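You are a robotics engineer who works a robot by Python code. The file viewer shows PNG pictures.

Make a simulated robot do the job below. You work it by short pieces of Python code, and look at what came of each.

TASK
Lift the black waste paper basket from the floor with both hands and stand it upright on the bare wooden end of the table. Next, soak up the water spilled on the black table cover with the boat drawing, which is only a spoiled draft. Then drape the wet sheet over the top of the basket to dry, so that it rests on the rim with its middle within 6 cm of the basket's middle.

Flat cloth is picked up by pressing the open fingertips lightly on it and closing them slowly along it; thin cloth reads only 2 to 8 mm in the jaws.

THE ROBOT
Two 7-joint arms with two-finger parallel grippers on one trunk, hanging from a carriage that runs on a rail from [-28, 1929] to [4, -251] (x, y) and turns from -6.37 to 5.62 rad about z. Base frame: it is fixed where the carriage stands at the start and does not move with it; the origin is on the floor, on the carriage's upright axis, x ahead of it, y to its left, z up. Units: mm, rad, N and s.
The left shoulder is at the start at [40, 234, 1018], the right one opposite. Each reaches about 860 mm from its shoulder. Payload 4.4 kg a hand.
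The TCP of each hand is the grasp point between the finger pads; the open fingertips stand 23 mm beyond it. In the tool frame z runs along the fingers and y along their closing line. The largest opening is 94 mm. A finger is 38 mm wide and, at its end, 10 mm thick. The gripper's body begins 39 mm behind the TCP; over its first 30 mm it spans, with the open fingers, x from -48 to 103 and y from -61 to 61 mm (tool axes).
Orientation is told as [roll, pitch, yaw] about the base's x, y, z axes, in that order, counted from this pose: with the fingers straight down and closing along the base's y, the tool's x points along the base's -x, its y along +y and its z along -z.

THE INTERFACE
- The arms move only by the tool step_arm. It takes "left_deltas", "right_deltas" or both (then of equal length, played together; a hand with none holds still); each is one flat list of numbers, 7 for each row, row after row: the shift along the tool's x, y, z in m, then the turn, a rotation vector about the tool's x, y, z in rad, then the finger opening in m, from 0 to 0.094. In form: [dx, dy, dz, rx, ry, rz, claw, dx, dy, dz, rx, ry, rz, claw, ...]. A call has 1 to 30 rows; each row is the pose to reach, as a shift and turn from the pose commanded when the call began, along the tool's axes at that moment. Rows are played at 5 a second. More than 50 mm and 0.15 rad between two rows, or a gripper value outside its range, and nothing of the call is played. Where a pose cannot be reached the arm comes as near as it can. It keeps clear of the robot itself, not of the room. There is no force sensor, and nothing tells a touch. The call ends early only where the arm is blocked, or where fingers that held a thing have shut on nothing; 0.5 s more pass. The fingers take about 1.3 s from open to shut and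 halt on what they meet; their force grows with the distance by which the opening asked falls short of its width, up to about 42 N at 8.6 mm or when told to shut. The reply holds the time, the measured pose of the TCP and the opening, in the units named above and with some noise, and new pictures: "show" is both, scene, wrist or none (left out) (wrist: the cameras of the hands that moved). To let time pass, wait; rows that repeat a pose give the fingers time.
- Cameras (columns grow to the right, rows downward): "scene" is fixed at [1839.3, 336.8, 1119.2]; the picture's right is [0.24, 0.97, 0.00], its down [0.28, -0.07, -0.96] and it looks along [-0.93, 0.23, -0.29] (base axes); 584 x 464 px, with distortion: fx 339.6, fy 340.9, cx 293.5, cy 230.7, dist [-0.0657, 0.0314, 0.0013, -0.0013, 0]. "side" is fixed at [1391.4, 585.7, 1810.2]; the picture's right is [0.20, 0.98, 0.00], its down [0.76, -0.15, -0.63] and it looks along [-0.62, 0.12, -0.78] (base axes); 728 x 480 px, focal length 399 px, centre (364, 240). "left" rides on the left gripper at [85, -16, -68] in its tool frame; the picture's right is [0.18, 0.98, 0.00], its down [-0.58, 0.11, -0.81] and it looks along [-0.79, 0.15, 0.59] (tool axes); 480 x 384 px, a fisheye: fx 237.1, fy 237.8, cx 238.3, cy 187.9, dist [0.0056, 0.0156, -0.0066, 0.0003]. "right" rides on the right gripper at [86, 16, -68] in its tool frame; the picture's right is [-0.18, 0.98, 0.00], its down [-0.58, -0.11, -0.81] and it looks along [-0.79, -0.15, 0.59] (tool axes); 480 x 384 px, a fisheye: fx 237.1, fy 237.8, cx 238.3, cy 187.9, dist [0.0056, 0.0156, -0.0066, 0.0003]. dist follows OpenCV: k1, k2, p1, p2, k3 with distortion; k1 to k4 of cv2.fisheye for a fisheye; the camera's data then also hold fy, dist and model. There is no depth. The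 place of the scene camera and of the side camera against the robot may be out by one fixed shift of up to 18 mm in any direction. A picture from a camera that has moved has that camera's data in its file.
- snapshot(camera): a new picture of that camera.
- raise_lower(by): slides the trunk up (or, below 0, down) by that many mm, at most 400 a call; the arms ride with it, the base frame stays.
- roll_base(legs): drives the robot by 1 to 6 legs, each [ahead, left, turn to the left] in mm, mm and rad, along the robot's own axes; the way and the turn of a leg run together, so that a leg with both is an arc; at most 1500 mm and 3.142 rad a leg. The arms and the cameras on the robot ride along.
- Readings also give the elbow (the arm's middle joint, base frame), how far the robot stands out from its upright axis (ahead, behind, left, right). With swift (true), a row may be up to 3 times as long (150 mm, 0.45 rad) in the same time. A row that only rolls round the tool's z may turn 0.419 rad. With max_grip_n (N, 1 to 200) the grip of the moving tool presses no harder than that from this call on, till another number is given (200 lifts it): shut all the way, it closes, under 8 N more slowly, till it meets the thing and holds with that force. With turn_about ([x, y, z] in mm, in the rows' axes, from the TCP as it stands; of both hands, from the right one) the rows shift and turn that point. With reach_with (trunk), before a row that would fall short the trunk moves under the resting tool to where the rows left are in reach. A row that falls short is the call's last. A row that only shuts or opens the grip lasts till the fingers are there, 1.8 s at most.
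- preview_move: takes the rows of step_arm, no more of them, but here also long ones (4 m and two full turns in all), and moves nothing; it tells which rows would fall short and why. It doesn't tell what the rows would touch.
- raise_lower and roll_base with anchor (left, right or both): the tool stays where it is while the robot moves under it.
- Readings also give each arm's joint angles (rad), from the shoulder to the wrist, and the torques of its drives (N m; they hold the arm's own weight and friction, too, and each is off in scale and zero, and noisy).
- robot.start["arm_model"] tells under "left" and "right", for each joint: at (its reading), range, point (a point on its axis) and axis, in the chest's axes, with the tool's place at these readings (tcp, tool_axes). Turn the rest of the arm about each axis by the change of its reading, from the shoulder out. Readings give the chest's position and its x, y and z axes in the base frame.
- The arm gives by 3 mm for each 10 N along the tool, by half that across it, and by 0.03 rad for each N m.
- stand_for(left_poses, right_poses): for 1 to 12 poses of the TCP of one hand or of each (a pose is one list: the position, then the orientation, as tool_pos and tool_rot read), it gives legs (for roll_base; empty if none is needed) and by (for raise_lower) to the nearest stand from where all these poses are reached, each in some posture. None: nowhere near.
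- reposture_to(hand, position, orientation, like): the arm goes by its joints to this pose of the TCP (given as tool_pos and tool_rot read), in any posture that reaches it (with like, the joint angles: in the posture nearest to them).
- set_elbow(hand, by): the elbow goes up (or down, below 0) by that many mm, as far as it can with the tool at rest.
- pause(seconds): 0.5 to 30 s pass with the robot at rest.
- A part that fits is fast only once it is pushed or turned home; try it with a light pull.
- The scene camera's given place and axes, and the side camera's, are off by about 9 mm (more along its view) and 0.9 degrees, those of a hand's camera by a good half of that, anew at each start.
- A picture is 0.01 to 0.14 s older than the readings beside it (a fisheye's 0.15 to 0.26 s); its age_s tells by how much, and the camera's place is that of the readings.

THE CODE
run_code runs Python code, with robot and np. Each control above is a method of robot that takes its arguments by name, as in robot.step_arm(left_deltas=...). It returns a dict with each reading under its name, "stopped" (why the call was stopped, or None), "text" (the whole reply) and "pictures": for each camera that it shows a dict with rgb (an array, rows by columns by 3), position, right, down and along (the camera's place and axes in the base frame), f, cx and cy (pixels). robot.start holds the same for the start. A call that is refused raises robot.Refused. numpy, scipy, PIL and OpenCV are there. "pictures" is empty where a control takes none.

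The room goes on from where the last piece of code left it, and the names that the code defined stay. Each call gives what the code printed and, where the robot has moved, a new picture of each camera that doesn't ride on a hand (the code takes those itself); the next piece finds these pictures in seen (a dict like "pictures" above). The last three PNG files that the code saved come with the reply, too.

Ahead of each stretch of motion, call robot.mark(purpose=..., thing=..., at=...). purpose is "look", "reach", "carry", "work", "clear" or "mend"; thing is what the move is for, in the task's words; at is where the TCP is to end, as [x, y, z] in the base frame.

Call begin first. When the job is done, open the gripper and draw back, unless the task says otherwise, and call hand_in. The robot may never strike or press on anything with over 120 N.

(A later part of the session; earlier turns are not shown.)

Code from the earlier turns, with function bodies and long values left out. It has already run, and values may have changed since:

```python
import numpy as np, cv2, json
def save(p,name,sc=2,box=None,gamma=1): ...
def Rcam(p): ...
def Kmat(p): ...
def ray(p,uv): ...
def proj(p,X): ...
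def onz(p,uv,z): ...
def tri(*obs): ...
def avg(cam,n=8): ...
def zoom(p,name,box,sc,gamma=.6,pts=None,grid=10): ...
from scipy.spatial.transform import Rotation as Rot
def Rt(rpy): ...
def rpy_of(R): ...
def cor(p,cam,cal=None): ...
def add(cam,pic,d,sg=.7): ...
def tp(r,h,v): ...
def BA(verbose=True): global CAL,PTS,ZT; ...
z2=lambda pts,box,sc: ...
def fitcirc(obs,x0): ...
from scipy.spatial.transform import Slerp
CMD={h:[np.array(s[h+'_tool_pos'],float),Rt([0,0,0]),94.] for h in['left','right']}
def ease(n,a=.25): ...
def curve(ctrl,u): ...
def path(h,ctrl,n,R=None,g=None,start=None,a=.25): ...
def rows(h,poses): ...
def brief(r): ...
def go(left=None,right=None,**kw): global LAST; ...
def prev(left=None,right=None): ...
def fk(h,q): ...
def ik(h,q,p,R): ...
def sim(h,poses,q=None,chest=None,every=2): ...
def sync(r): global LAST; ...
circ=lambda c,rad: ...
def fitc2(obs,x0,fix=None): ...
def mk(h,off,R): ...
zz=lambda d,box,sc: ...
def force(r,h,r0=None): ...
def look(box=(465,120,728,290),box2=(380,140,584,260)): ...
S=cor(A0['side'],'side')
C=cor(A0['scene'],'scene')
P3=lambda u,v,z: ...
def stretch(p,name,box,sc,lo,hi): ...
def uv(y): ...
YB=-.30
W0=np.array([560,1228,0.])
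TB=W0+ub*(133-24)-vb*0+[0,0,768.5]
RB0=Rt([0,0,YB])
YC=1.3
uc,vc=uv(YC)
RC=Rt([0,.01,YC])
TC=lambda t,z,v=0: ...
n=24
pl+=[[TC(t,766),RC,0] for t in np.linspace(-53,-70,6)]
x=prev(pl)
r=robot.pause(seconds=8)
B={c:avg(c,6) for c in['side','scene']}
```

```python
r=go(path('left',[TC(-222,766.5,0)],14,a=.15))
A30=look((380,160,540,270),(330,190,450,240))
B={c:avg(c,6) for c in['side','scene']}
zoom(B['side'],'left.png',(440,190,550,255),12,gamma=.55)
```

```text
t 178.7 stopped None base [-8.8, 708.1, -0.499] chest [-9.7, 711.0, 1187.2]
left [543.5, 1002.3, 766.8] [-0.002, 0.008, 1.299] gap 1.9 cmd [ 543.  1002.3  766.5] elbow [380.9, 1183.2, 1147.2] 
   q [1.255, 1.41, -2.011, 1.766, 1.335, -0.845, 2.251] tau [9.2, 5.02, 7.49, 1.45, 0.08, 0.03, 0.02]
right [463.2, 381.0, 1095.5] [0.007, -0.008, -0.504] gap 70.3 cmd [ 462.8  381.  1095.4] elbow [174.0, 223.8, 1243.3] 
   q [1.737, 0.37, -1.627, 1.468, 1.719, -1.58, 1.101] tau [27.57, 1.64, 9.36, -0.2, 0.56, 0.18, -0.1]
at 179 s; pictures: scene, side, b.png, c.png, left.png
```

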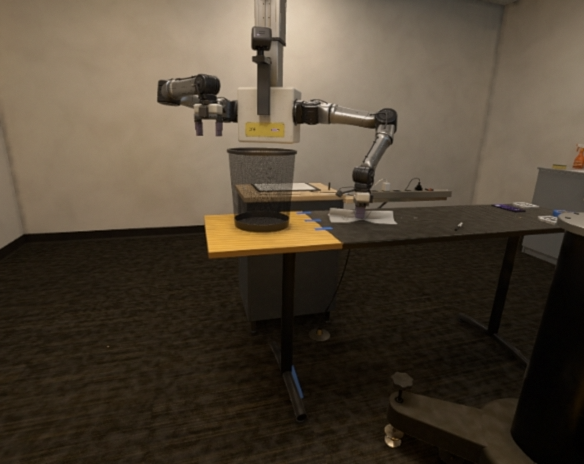

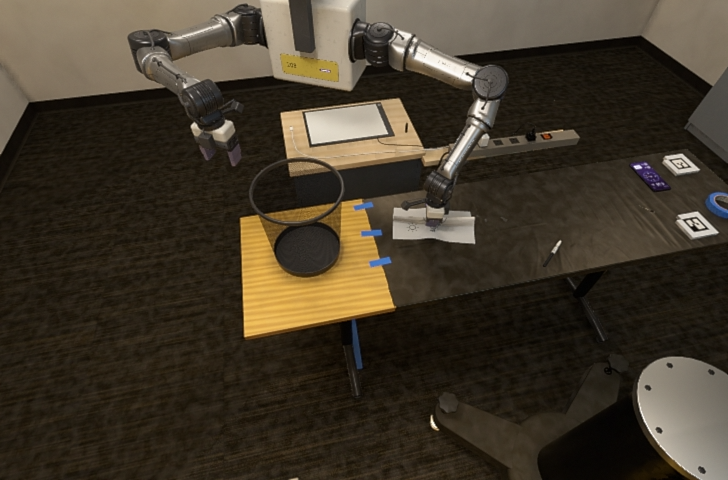

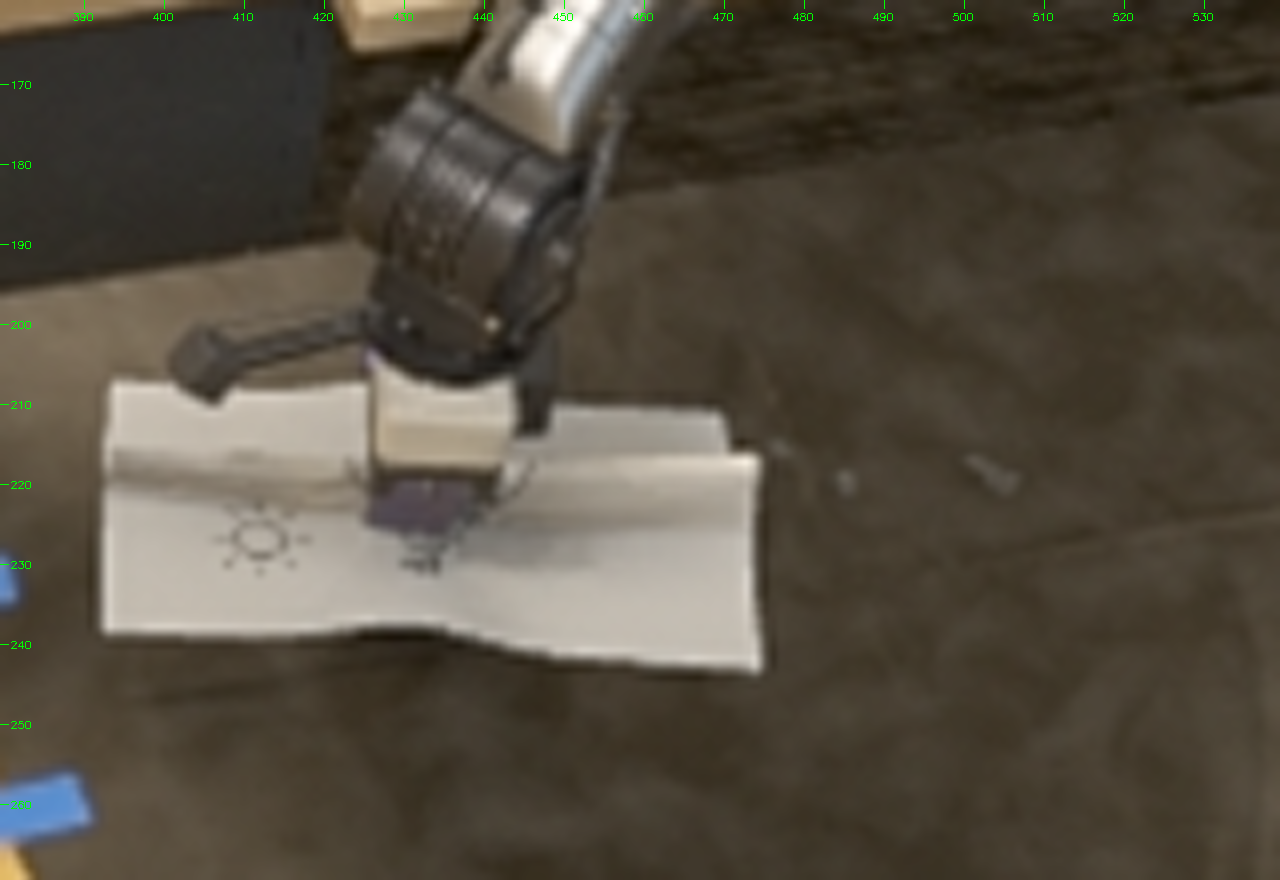

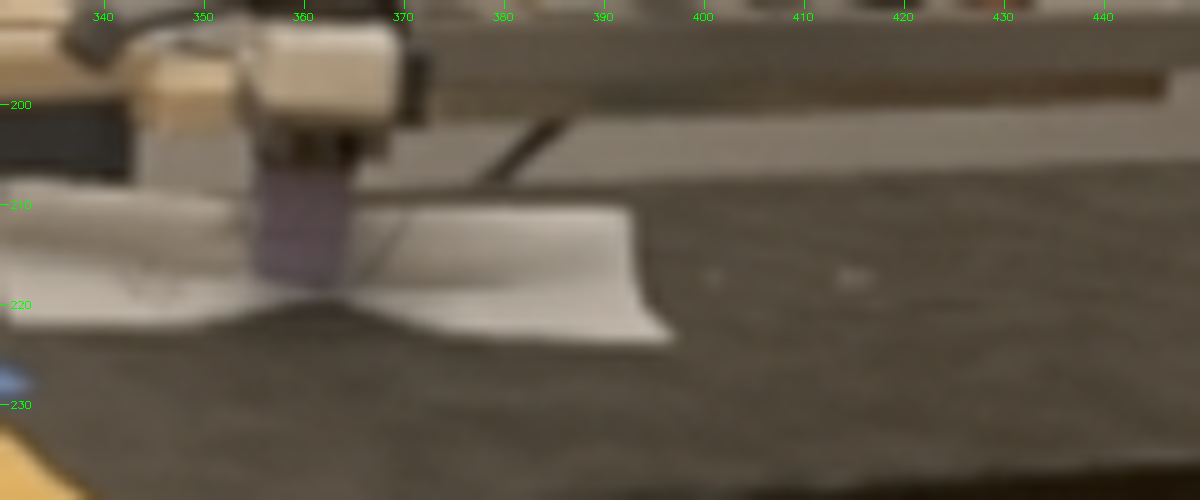

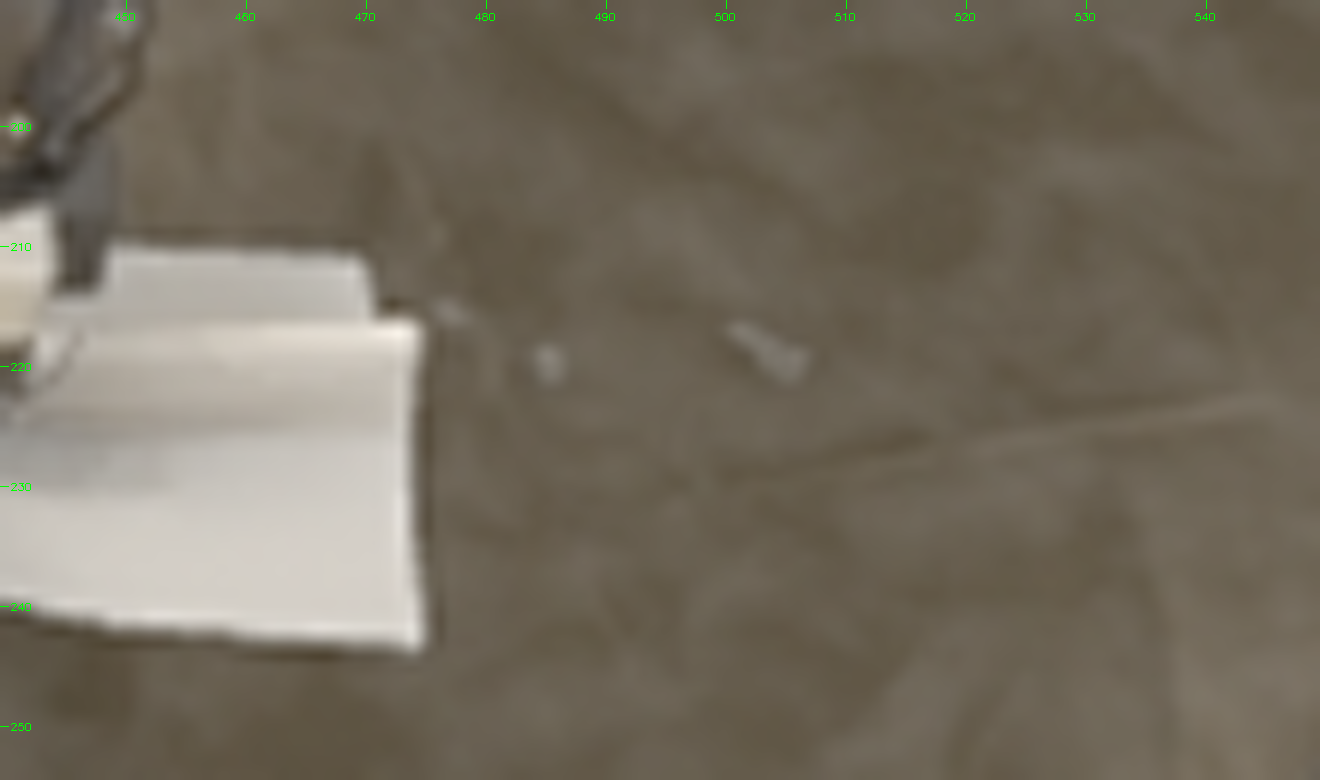

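```python
RD=Rt([0,0,1.48])
robot.mark(purpose='work',thing='water spilled on the black table cover',at=[531,1303,766])
full=path('left',[[505,1025,766.5],[505,1090,766],[520,1180,766],[531,1303,766]],60,R=RD,a=.08)
R_a=CMD['left'][1]
for i,p in enumerate(full):
    w=min(1,(i+1)/16);p[1]=Slerp([0,1],Rot.from_matrix([R_a,RD]))(w).as_matrix()
x=prev(full[1::2])
if 'every row' in x['text']:
    r=go(full[:30])
    if not r['stopped']: r=go(full[30:])
    r=robot.pause(seconds=10);LAST=r
    A31=look((380,160,580,270),(330,150,490,250))
```

```text
every row is in reach
t 185.1 stopped None base [-8.8, 708.1, -0.499] chest [-10.5, 711.6, 1187.2]
left [514.9, 1144.9, 766.1] [-0.004, 0.001, 1.484] gap 1.9 cmd [ 514.1 1145.3  766. ] elbow [313.2, 1231.9, 1171.5] 
   q [1.281, 1.639, -2.122, 1.662, 1.499, -0.728, 2.03] tau [4.16, 6.61, 6.32, 0.47, -0.09, -0.05, 0.04]
right [463.1, 380.7, 1095.5] [0.007, -0.008, -0.504] gap 70.3 cmd [ 462.8  381.  1095.4] elbow [174.4, 222.9, 1247.6] 
   q [1.738, 0.37, -1.627, 1.468, 1.721, -1.583, 1.101] tau [27.7, 0.89, 8.87, -0.26, 0.52, 0.13, -0.13]
t 191.4 stopped None base [-8.8, 708.1, -0.499] chest [-10.5, 711.7, 1187.2]
left [530.3, 1302.8, 765.5] [-0.005, 0.001, 1.484] gap 1.9 cmd [ 531. 1303.  766.] elbow [319.3, 1224.6, 1164.1] 
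   q [1.208, 1.607, -2.208, 1.155, 2.154, -0.696, 1.246] tau [3.0, 9.11, 4.09, -3.06, -0.08, 0.07, -0.01]
right [463.1, 380.8, 1095.5] [0.007, -0.008, -0.504] gap 70.3 cmd [ 462.8  381.  1095.4] elbow [174.4, 222.9, 1247.6] 
   q [1.738, 0.37, -1.627, 1.468, 1.721, -1.583, 1.101] tau [27.11, 1.36, 9.17, 0.05, 0.49, 0.09, -0.11]
at 201 s; pictures: scene, side, left.png, b.png, c.png
```

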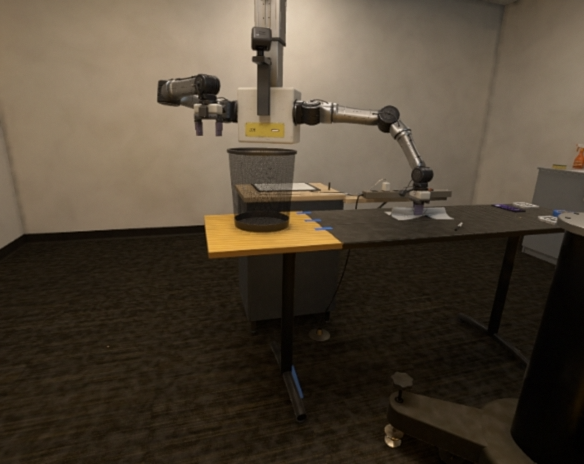

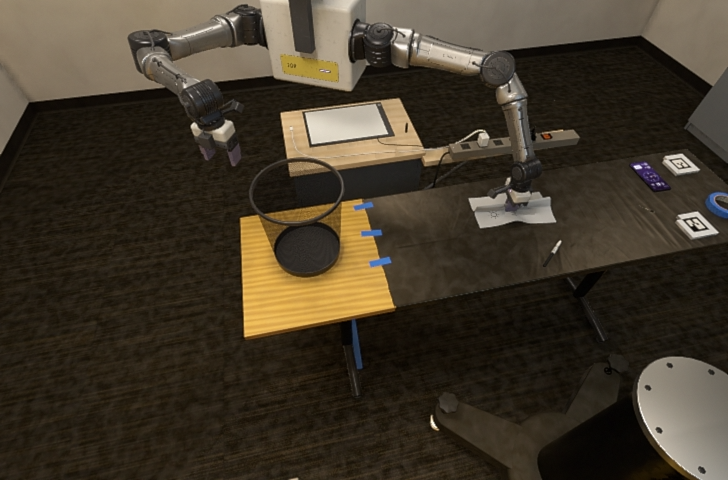

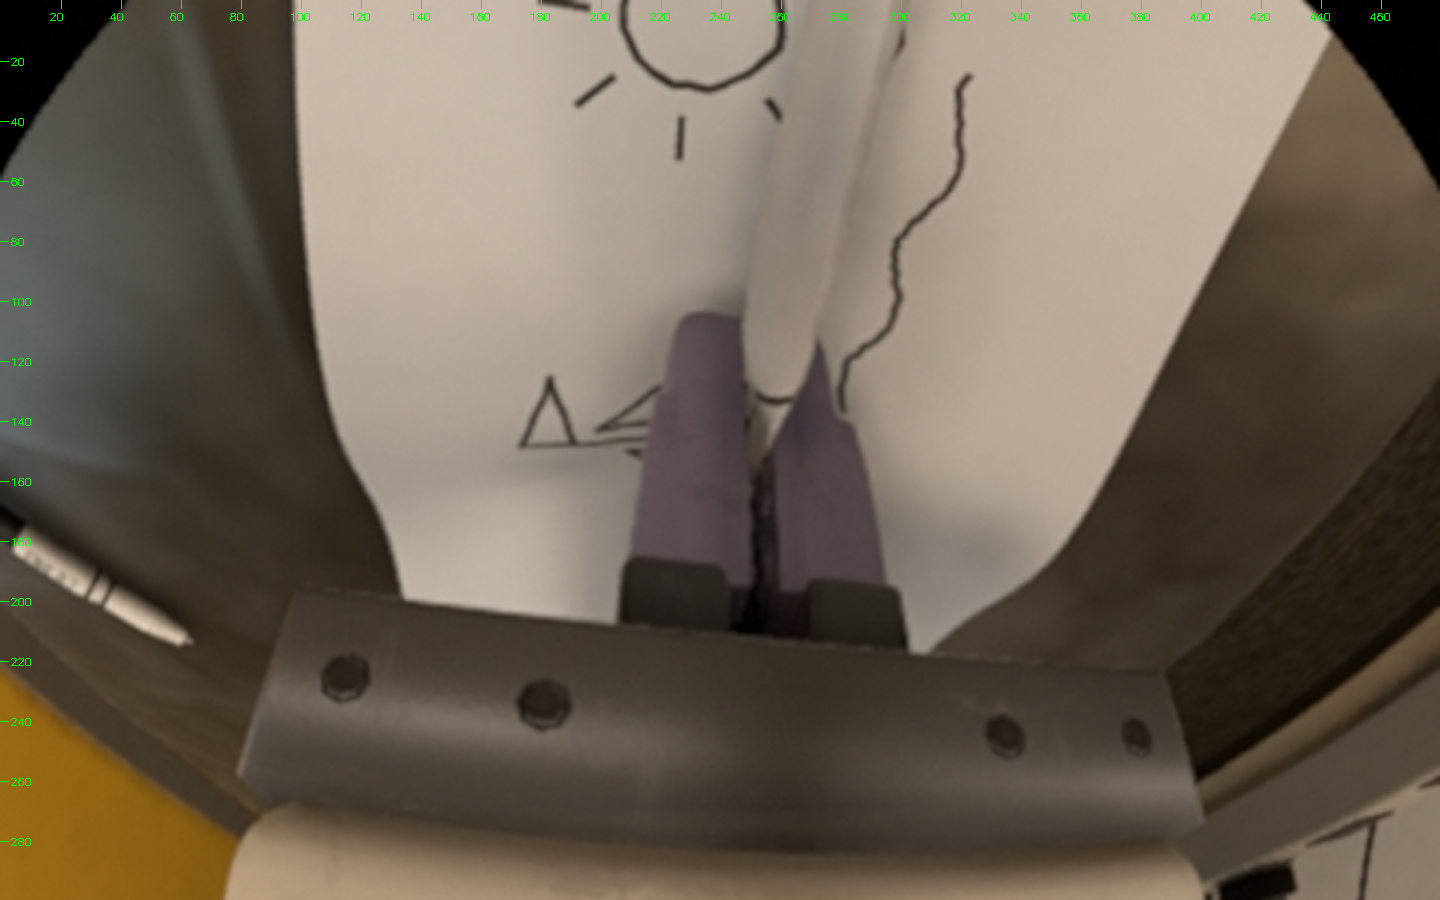

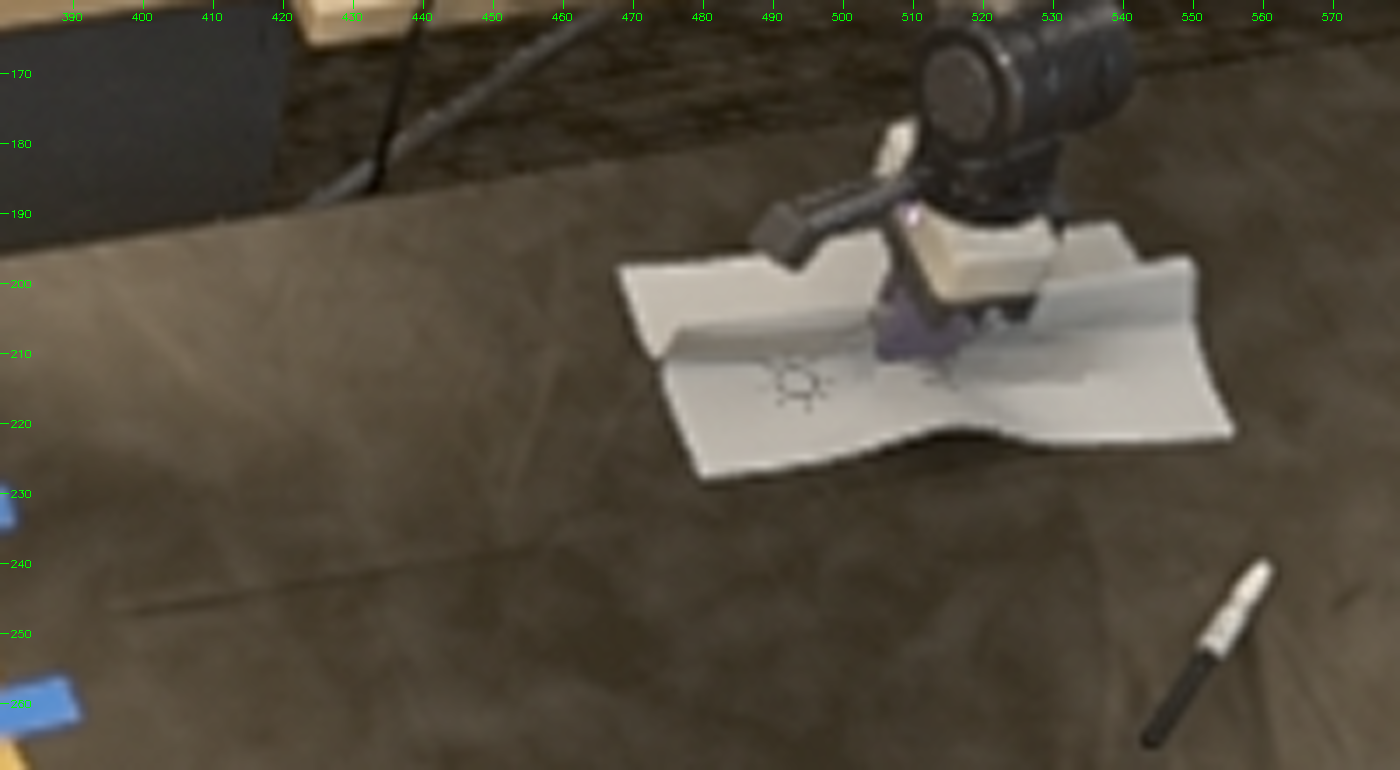

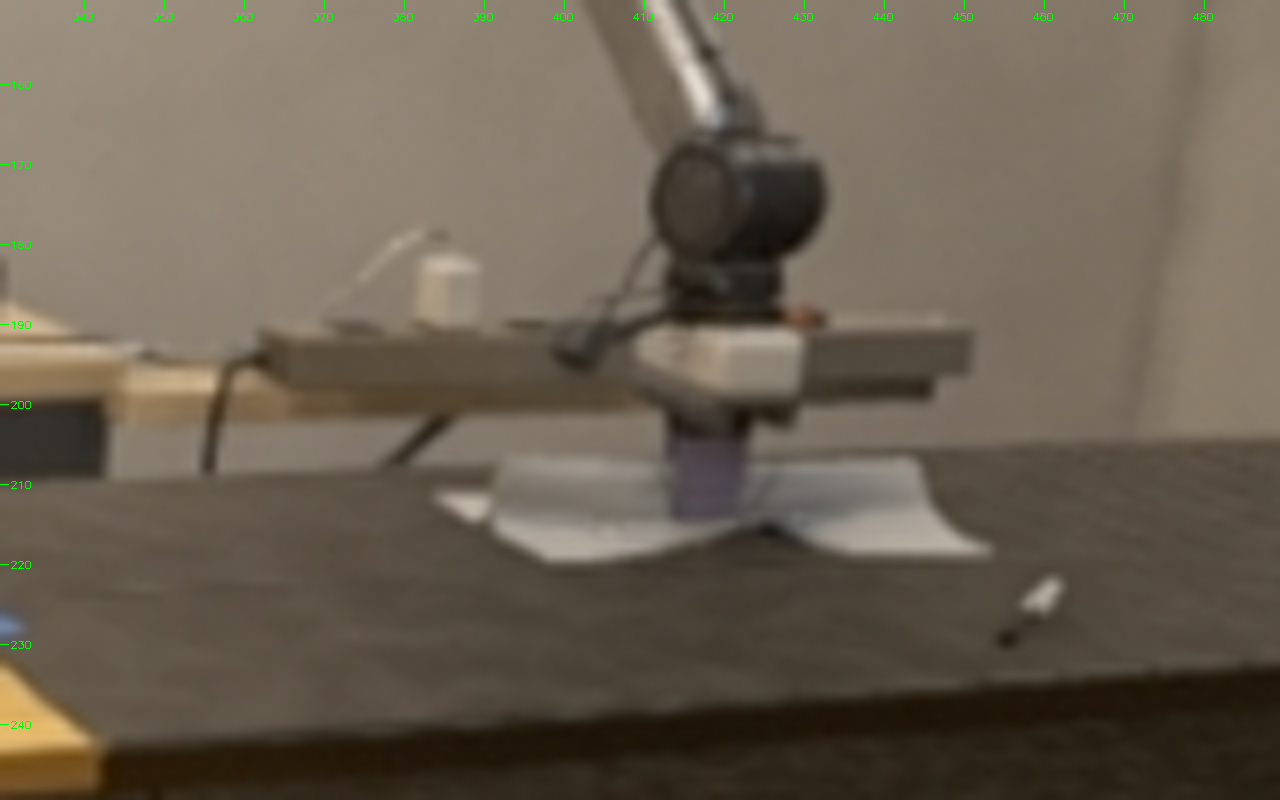

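```python
robot.mark(purpose='carry',thing='wet sheet',at=[568,560,1050])
r=go(path('left',[[531,1303,880],[533,1270,940],[540,1190,990]],13,R=Rt([0,0,1.4]),a=.35))
A32=look((400,120,580,260),(330,130,490,250))
B={c:avg(c,8) for c in['side','scene']}
zoom(B['side'],'left.png',(440,190,550,255),12,gamma=.55)
```

```text
t 204.4 stopped None base [-8.8, 708.1, -0.499] chest [-10.5, 711.7, 1187.2]
left [540.8, 1190.7, 990.0] [-0.004, -0.003, 1.402] gap 1.9 cmd [ 540. 1190.  990.] elbow [229.7, 1261.0, 1226.4] 
   q [1.213, 1.923, -1.452, 1.751, 1.651, -1.33, 1.724] tau [2.49, 7.95, 9.07, -0.23, 0.11, -0.01, -0.03]
right [463.1, 380.9, 1095.5] [0.007, -0.008, -0.502] gap 70.3 cmd [ 462.8  381.  1095.4] elbow [175.6, 222.4, 1242.4] 
   q [1.738, 0.37, -1.627, 1.468, 1.721, -1.583, 1.101] tau [27.38, 1.46, 9.07, 0.12, 0.47, 0.15, -0.12]
at 204 s; pictures: scene, side, b.png, c.png, left.png
```

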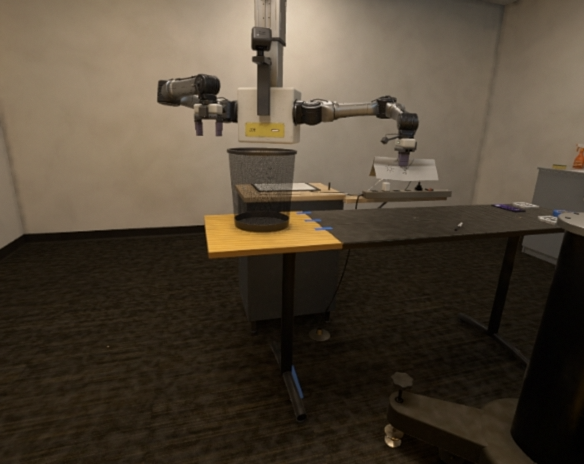

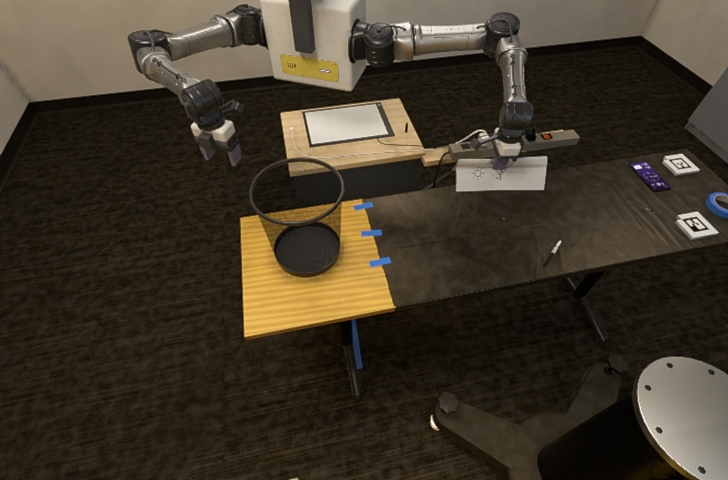

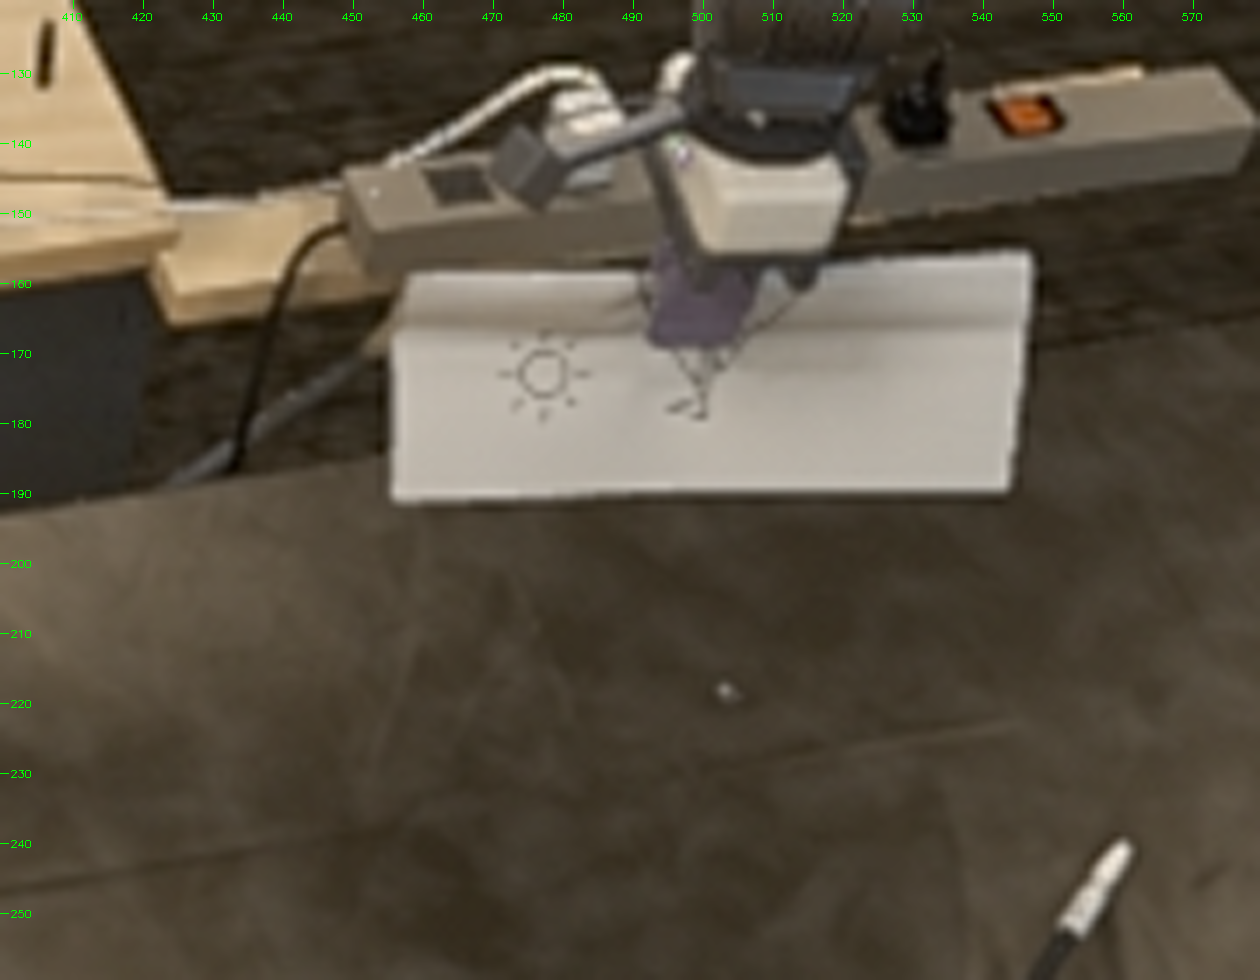

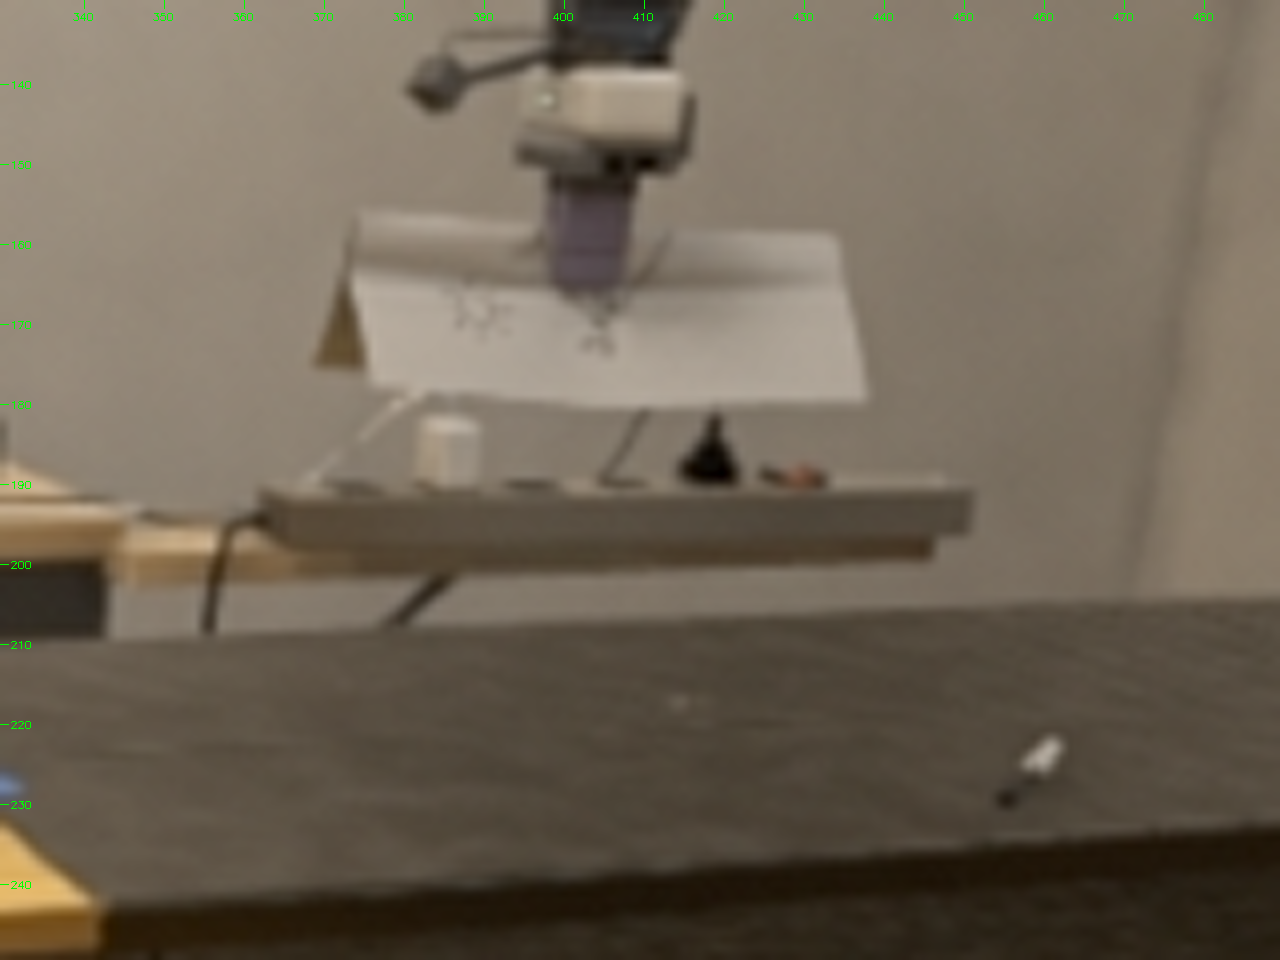

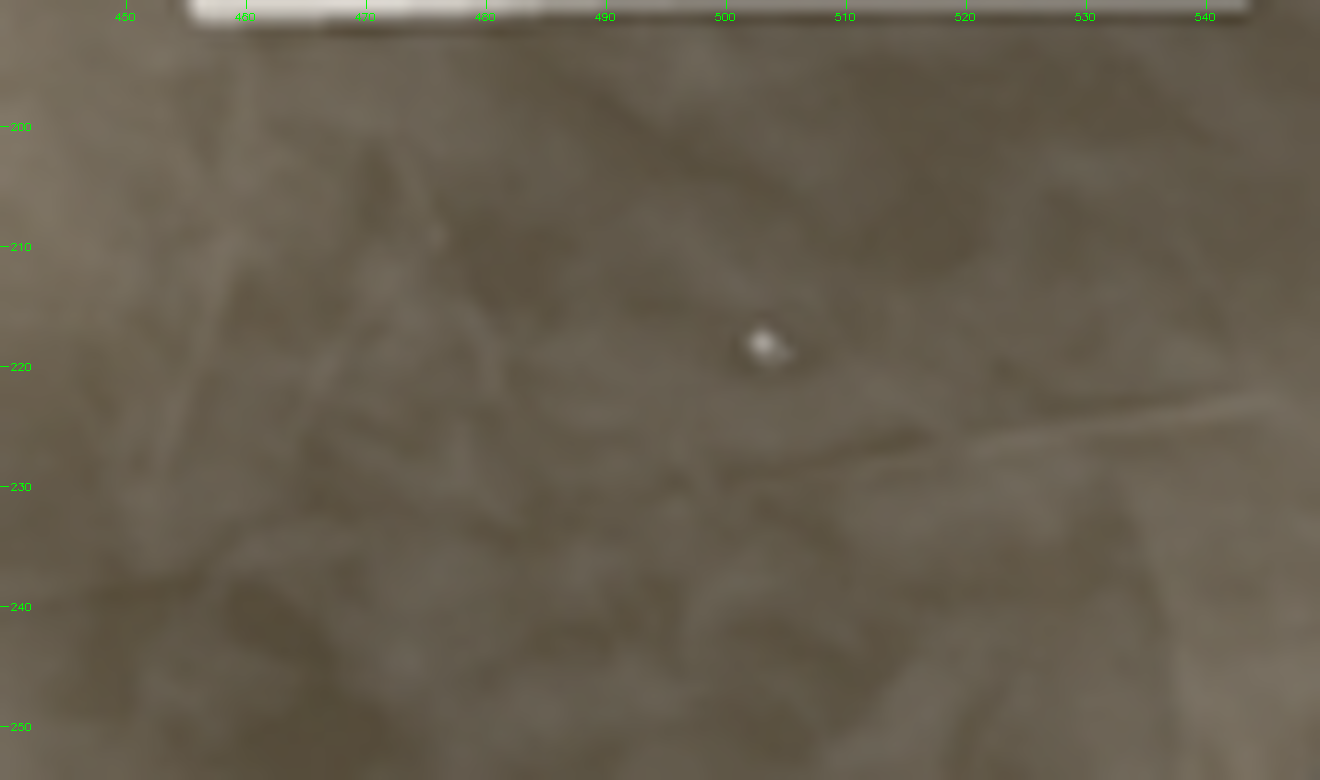

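```python
YD=-.3;ud,vd=uv(YD);RE=Rt([0,-.01,YD]);BC=np.array([571,568.5,0])
TD=lambda z:BC-7*ud+[0,0,z]
robot.mark(purpose='carry',thing='wet sheet',at=[float(v) for v in TD(1065)])
pl=path('left',[[552,1040,1120],[562,800,1170],TD(1160)+[0,30,0],TD(1122)],23,R=RE,a=.25)
print(np.array([p[0] for p in pl])[6::2])
x=prev(pl+path('left',[TD(1050)],3,start=pl[-1]))
if 'every row' in x['text']:
    r=go(pl)
    A33=look((190,100,390,280),(180,80,340,240))
```

```text
[[ 549.7 1056.8 1088.3]
 [ 553.7  988.8 1123.1]
 [ 557.2  915.9 1145.9]
 [ 560.   840.4 1158.6]
 [ 562.1  764.2 1165.2]
 [ 563.3  687.7 1164.2]
 [ 564.   617.3 1151.5]
 [ 564.3  579.4 1131.2]
 [ 564.3  570.6 1122. ]]
every row is in reach
t 209.5 stopped None base [-8.8, 708.1, -0.499] chest [-10.5, 711.7, 1187.5]
left [564.3, 571.9, 1122.3] [-0.006, -0.013, -0.296] gap 1.9 cmd [ 564.3  570.6 1122. ] elbow [510.2, 887.2, 1219.6] 
   q [1.66, 0.552, -1.429, 1.548, 1.634, -1.752, 1.208] tau [22.83, -0.6, 8.61, 0.0, -0.01, 0.08, -0.08]
right [463.1, 381.0, 1095.5] [0.007, -0.008, -0.502] gap 70.3 cmd [ 462.8  381.  1095.4] elbow [174.3, 224.7, 1244.6] 
   q [1.74, 0.37, -1.63, 1.468, 1.723, -1.58, 1.101] tau [27.06, 1.83, 9.09, -0.14, 0.57, 0.09, -0.07]
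at 210 s; pictures: scene, side, left.png, b.png, c.png
```

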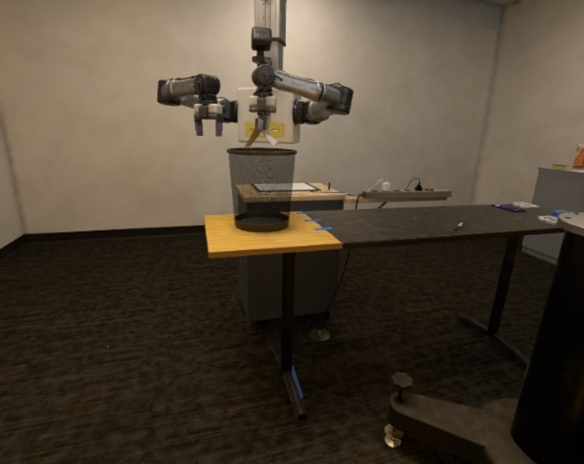

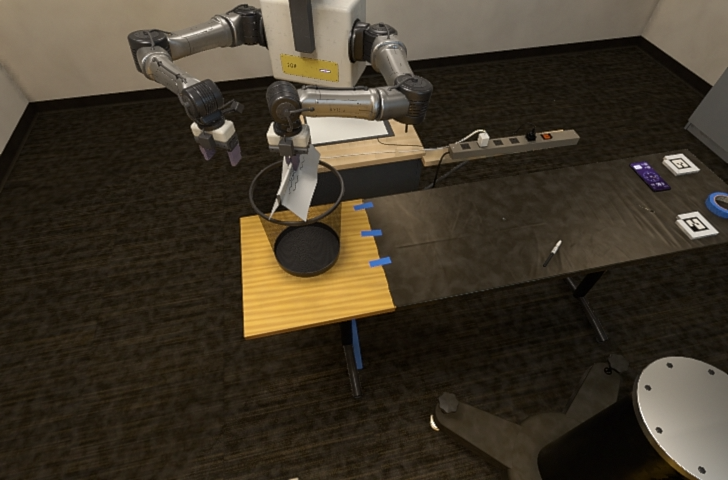

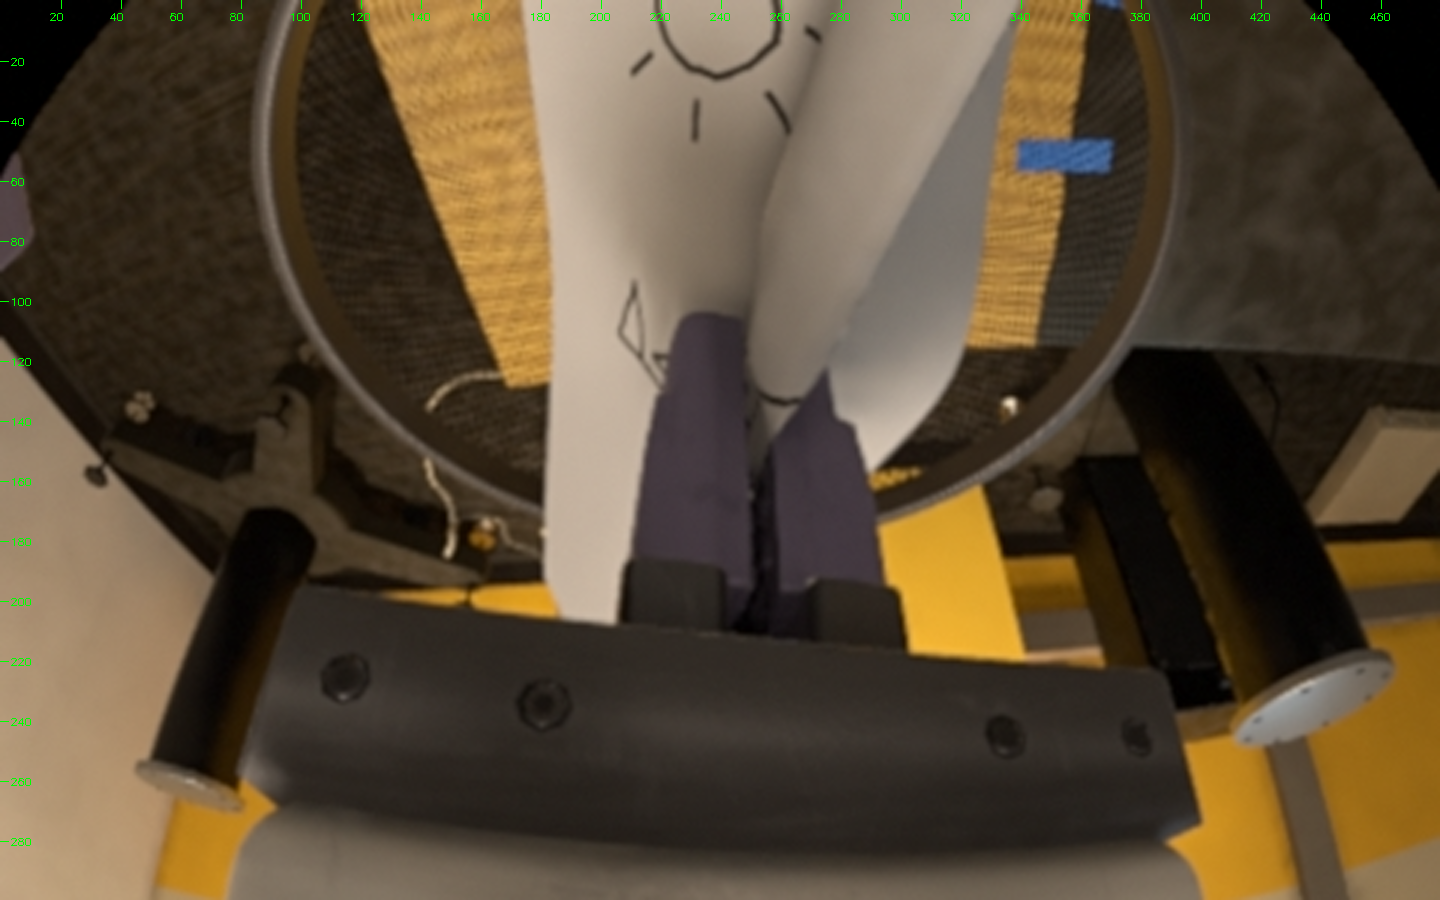

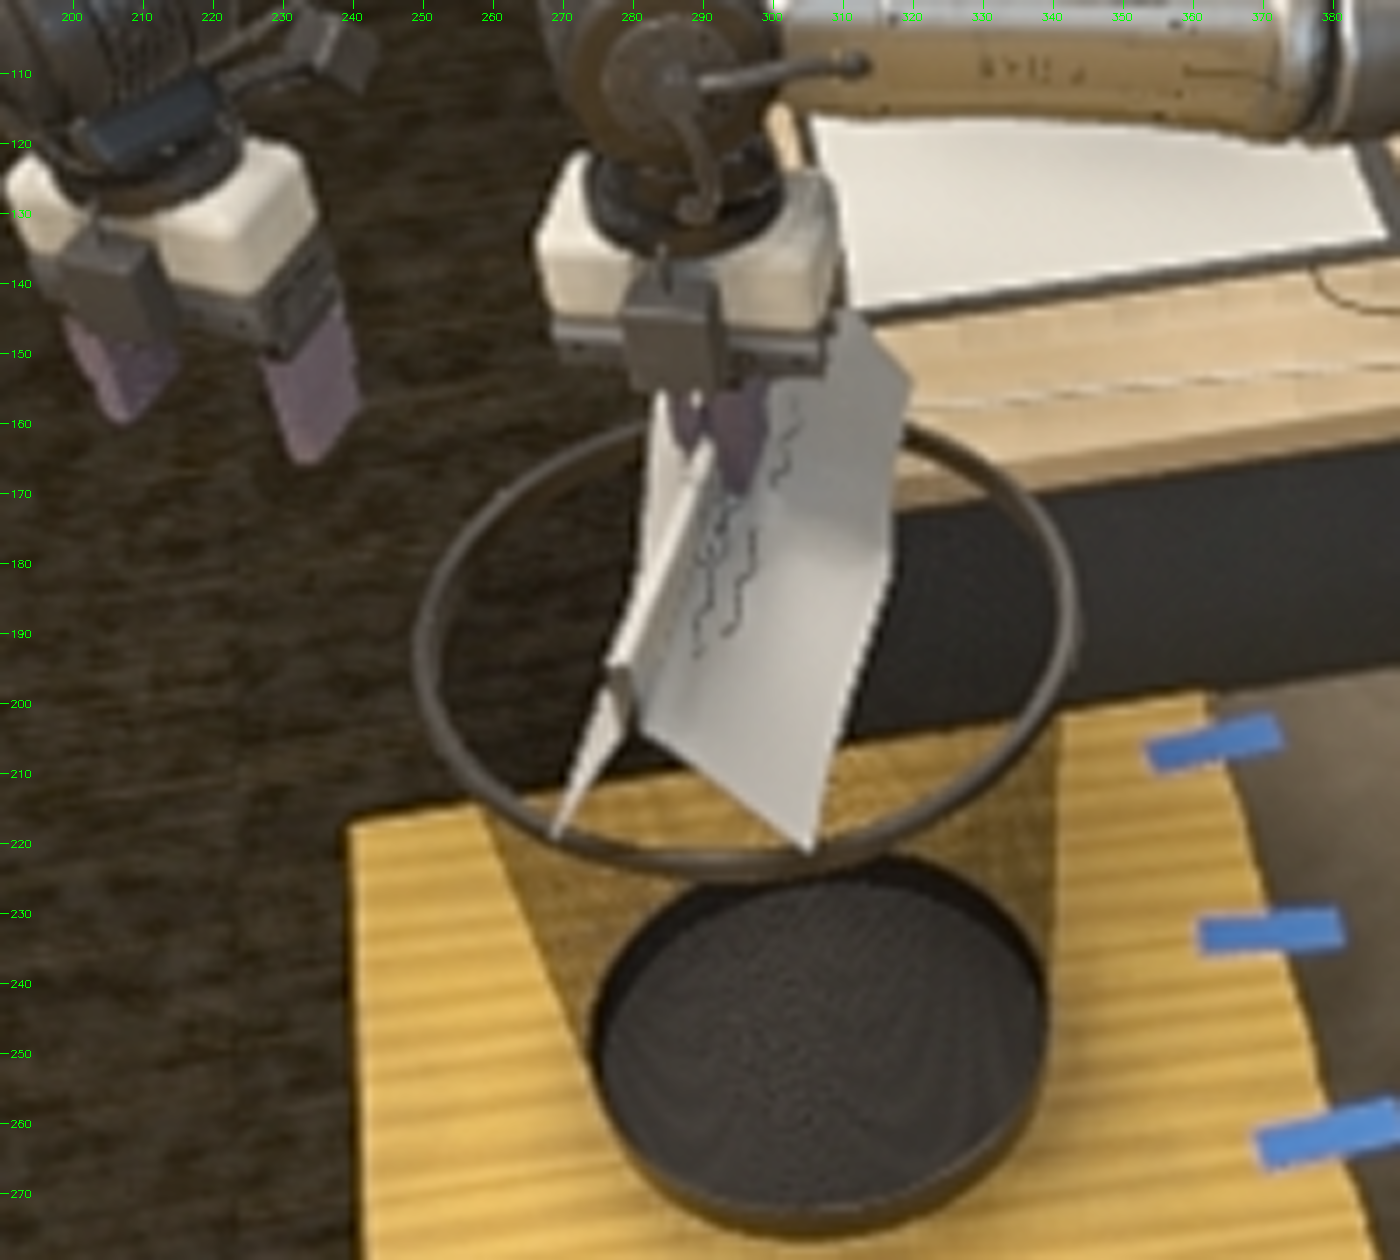

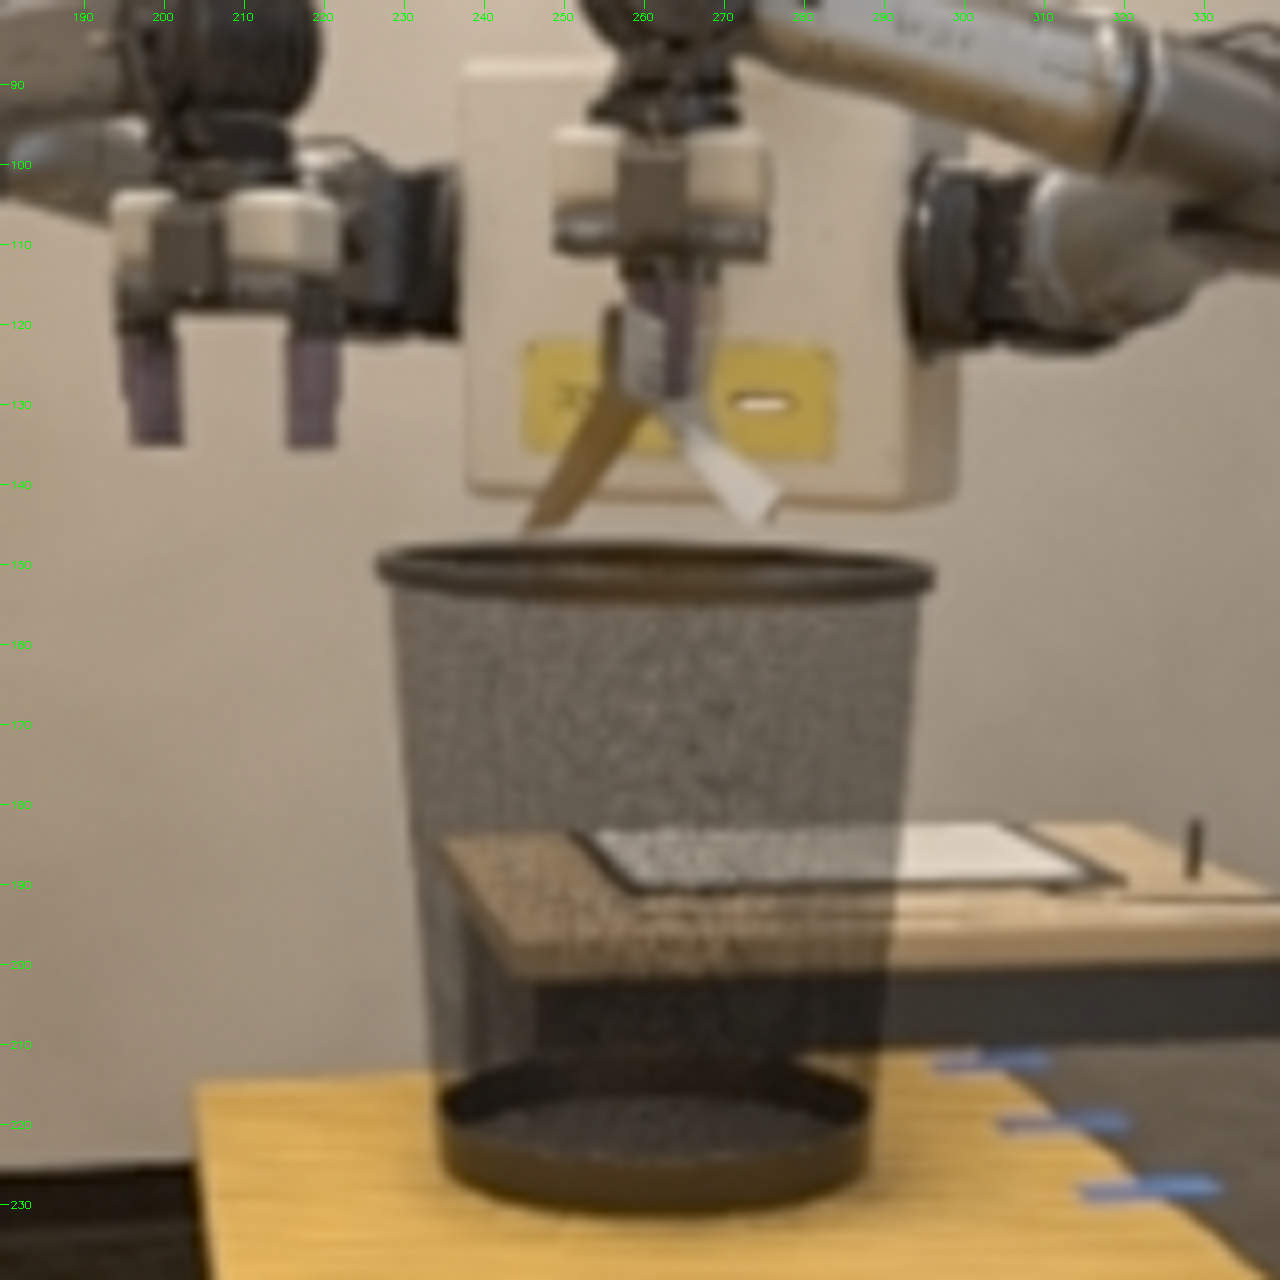

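```python
rs=z2([(426,665),(440,585),(490,512),(560,462),(630,435),(930,440),(1000,488),(1050,550),(1070,620),(1050,705),(990,775),(910,826),(740,868),(650,862),(560,833),(480,778),(440,722)],(190,100),7)
rc=z2([(381,565),(480,555),(650,549),(830,560),(931,578),(830,590),(650,592),(480,583)],(180,80),8)
x,e=fitc2([(S,rs),(C,rc)],[571,568,1019,128]);print(x,e)
RIM=x
for n,a,b in[('+u-v',(553,838),(523,532)),('+u+v',(811,853),(755,527)),('-u+v',(913,384),(782,497)),('ridge+u',(620,660),(615,305))]:
    X,e=tri((S,z2([a],(190,100),7)[0]),(C,z2([b],(180,80),8)[0]));d=X-RIM[:3];print(n,np.array([d@ud,d@vd,d[2]]),e)
rl=z2([(278,20),(262,140),(275,250),(320,350),(400,435),(500,500),(910,508),(1010,462),(1100,385),(1160,280),(1180,150),(1165,30)],(0,0),3)
print(fitc2([(cor(A33['left'],'left'),rl)],[571,568,1020,128],fix={3:128.5}))
```

```text
[ 569.7  568.9 1022.   127.2] [ 0.3 -0.3 -0.9 -0.8 -0.3  0.1  1.   0.9  0.1 -0.6 -0.5 -0.5 -0.5 -0.1  0.5  0.8  0.6 -0.1  0.2 -0.4  0.  -0.2 -0.  -0.2  0.1]
+u-v [139.3 -39.2  23.9] [array([0.4, 0. ]), array([-0.3, -0.1])]
+u+v [141.6  56.8  28.6] [array([0.8, 0.1]), array([-0.6, -0.1])]
-u+v [-114.9   48.7   29.6] [array([-0.1, -0. ]), array([0., 0.])]
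ridge+u [136.9  -0.2 115.1] [array([0.1, 0. ]), array([-0.1, -0. ])]
(array([ 571.1,  567.6, 1024. ,  128.5]), array([-0.7,  1.1,  0.2, -0.7,  0.1, -0.6,  1.6, -0.1, -1.2, -0.6,  1.1, -0.3, -0. ]))
at 210 s; pictures: none, as the robot has not moved
```

```python
u_,v_=uv(1.4);t=np.array([540.8,1190.7,990])
for n,a,b in[('-u-v',(392,502),(370,386)),('+u-v',(1010,491),(868,401)),('-u+v',(360,355),(314,366)),('r-',(408,273),(360,213)),('r+',(1032,251),(836,235)),('tip-',(650,346),(549,290)),('tip+',(740,347),(632,292))]:
    X,e=tri((S,z2([a],(400,120),7)[0]),(C,z2([b],(330,130),8)[0]));d=X-t;print(n,np.array([d@u_,d@v_,d[2]]),e)
t=np.array(r['left_tool_pos'])
pts=[t+ud*a+vd*b+[0,0,c] for a,b,c in[(18,7,-23),(-18,12,-23)]]
zoom(A33['side'],'b.png',(255,130,335,230),12,gamma=.8,pts=proj(S,pts))
zoom(A33['scene'],'c.png',(225,105,300,160),16,gamma=.8,pts=proj(C,pts))
Rr=avg('right',3);zoom(Rr,'right.png',(0,0,480,384),2,grid=0)
```

```text
-u-v [-131.1  -52.8  -74.1] [array([0.1, 0. ]), array([-0., -0.])]
+u-v [149.1 -52.  -76.8] [array([-0., -0.]), array([ 0., -0.])]
-u+v [-128.4   49.3  -78. ] [array([-0.2, -0. ]), array([0.1, 0. ])]
r- [-128.1    1.9   10.6] [array([0.6, 0.1]), array([-0.4, -0. ])]
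r+ [151.9  14.6   5.1] [array([0.3, 0.1]), array([-0.2,  0. ])]
tip- [-17.3  -5.5 -27. ] [array([-0.4, -0.1]), array([0.3, 0. ])]
tip+ [ 25.3  -8.8 -26.7] [array([0.6, 0.1]), array([-0.4, -0. ])]
at 210 s; pictures: b.png, c.png, right.png
```

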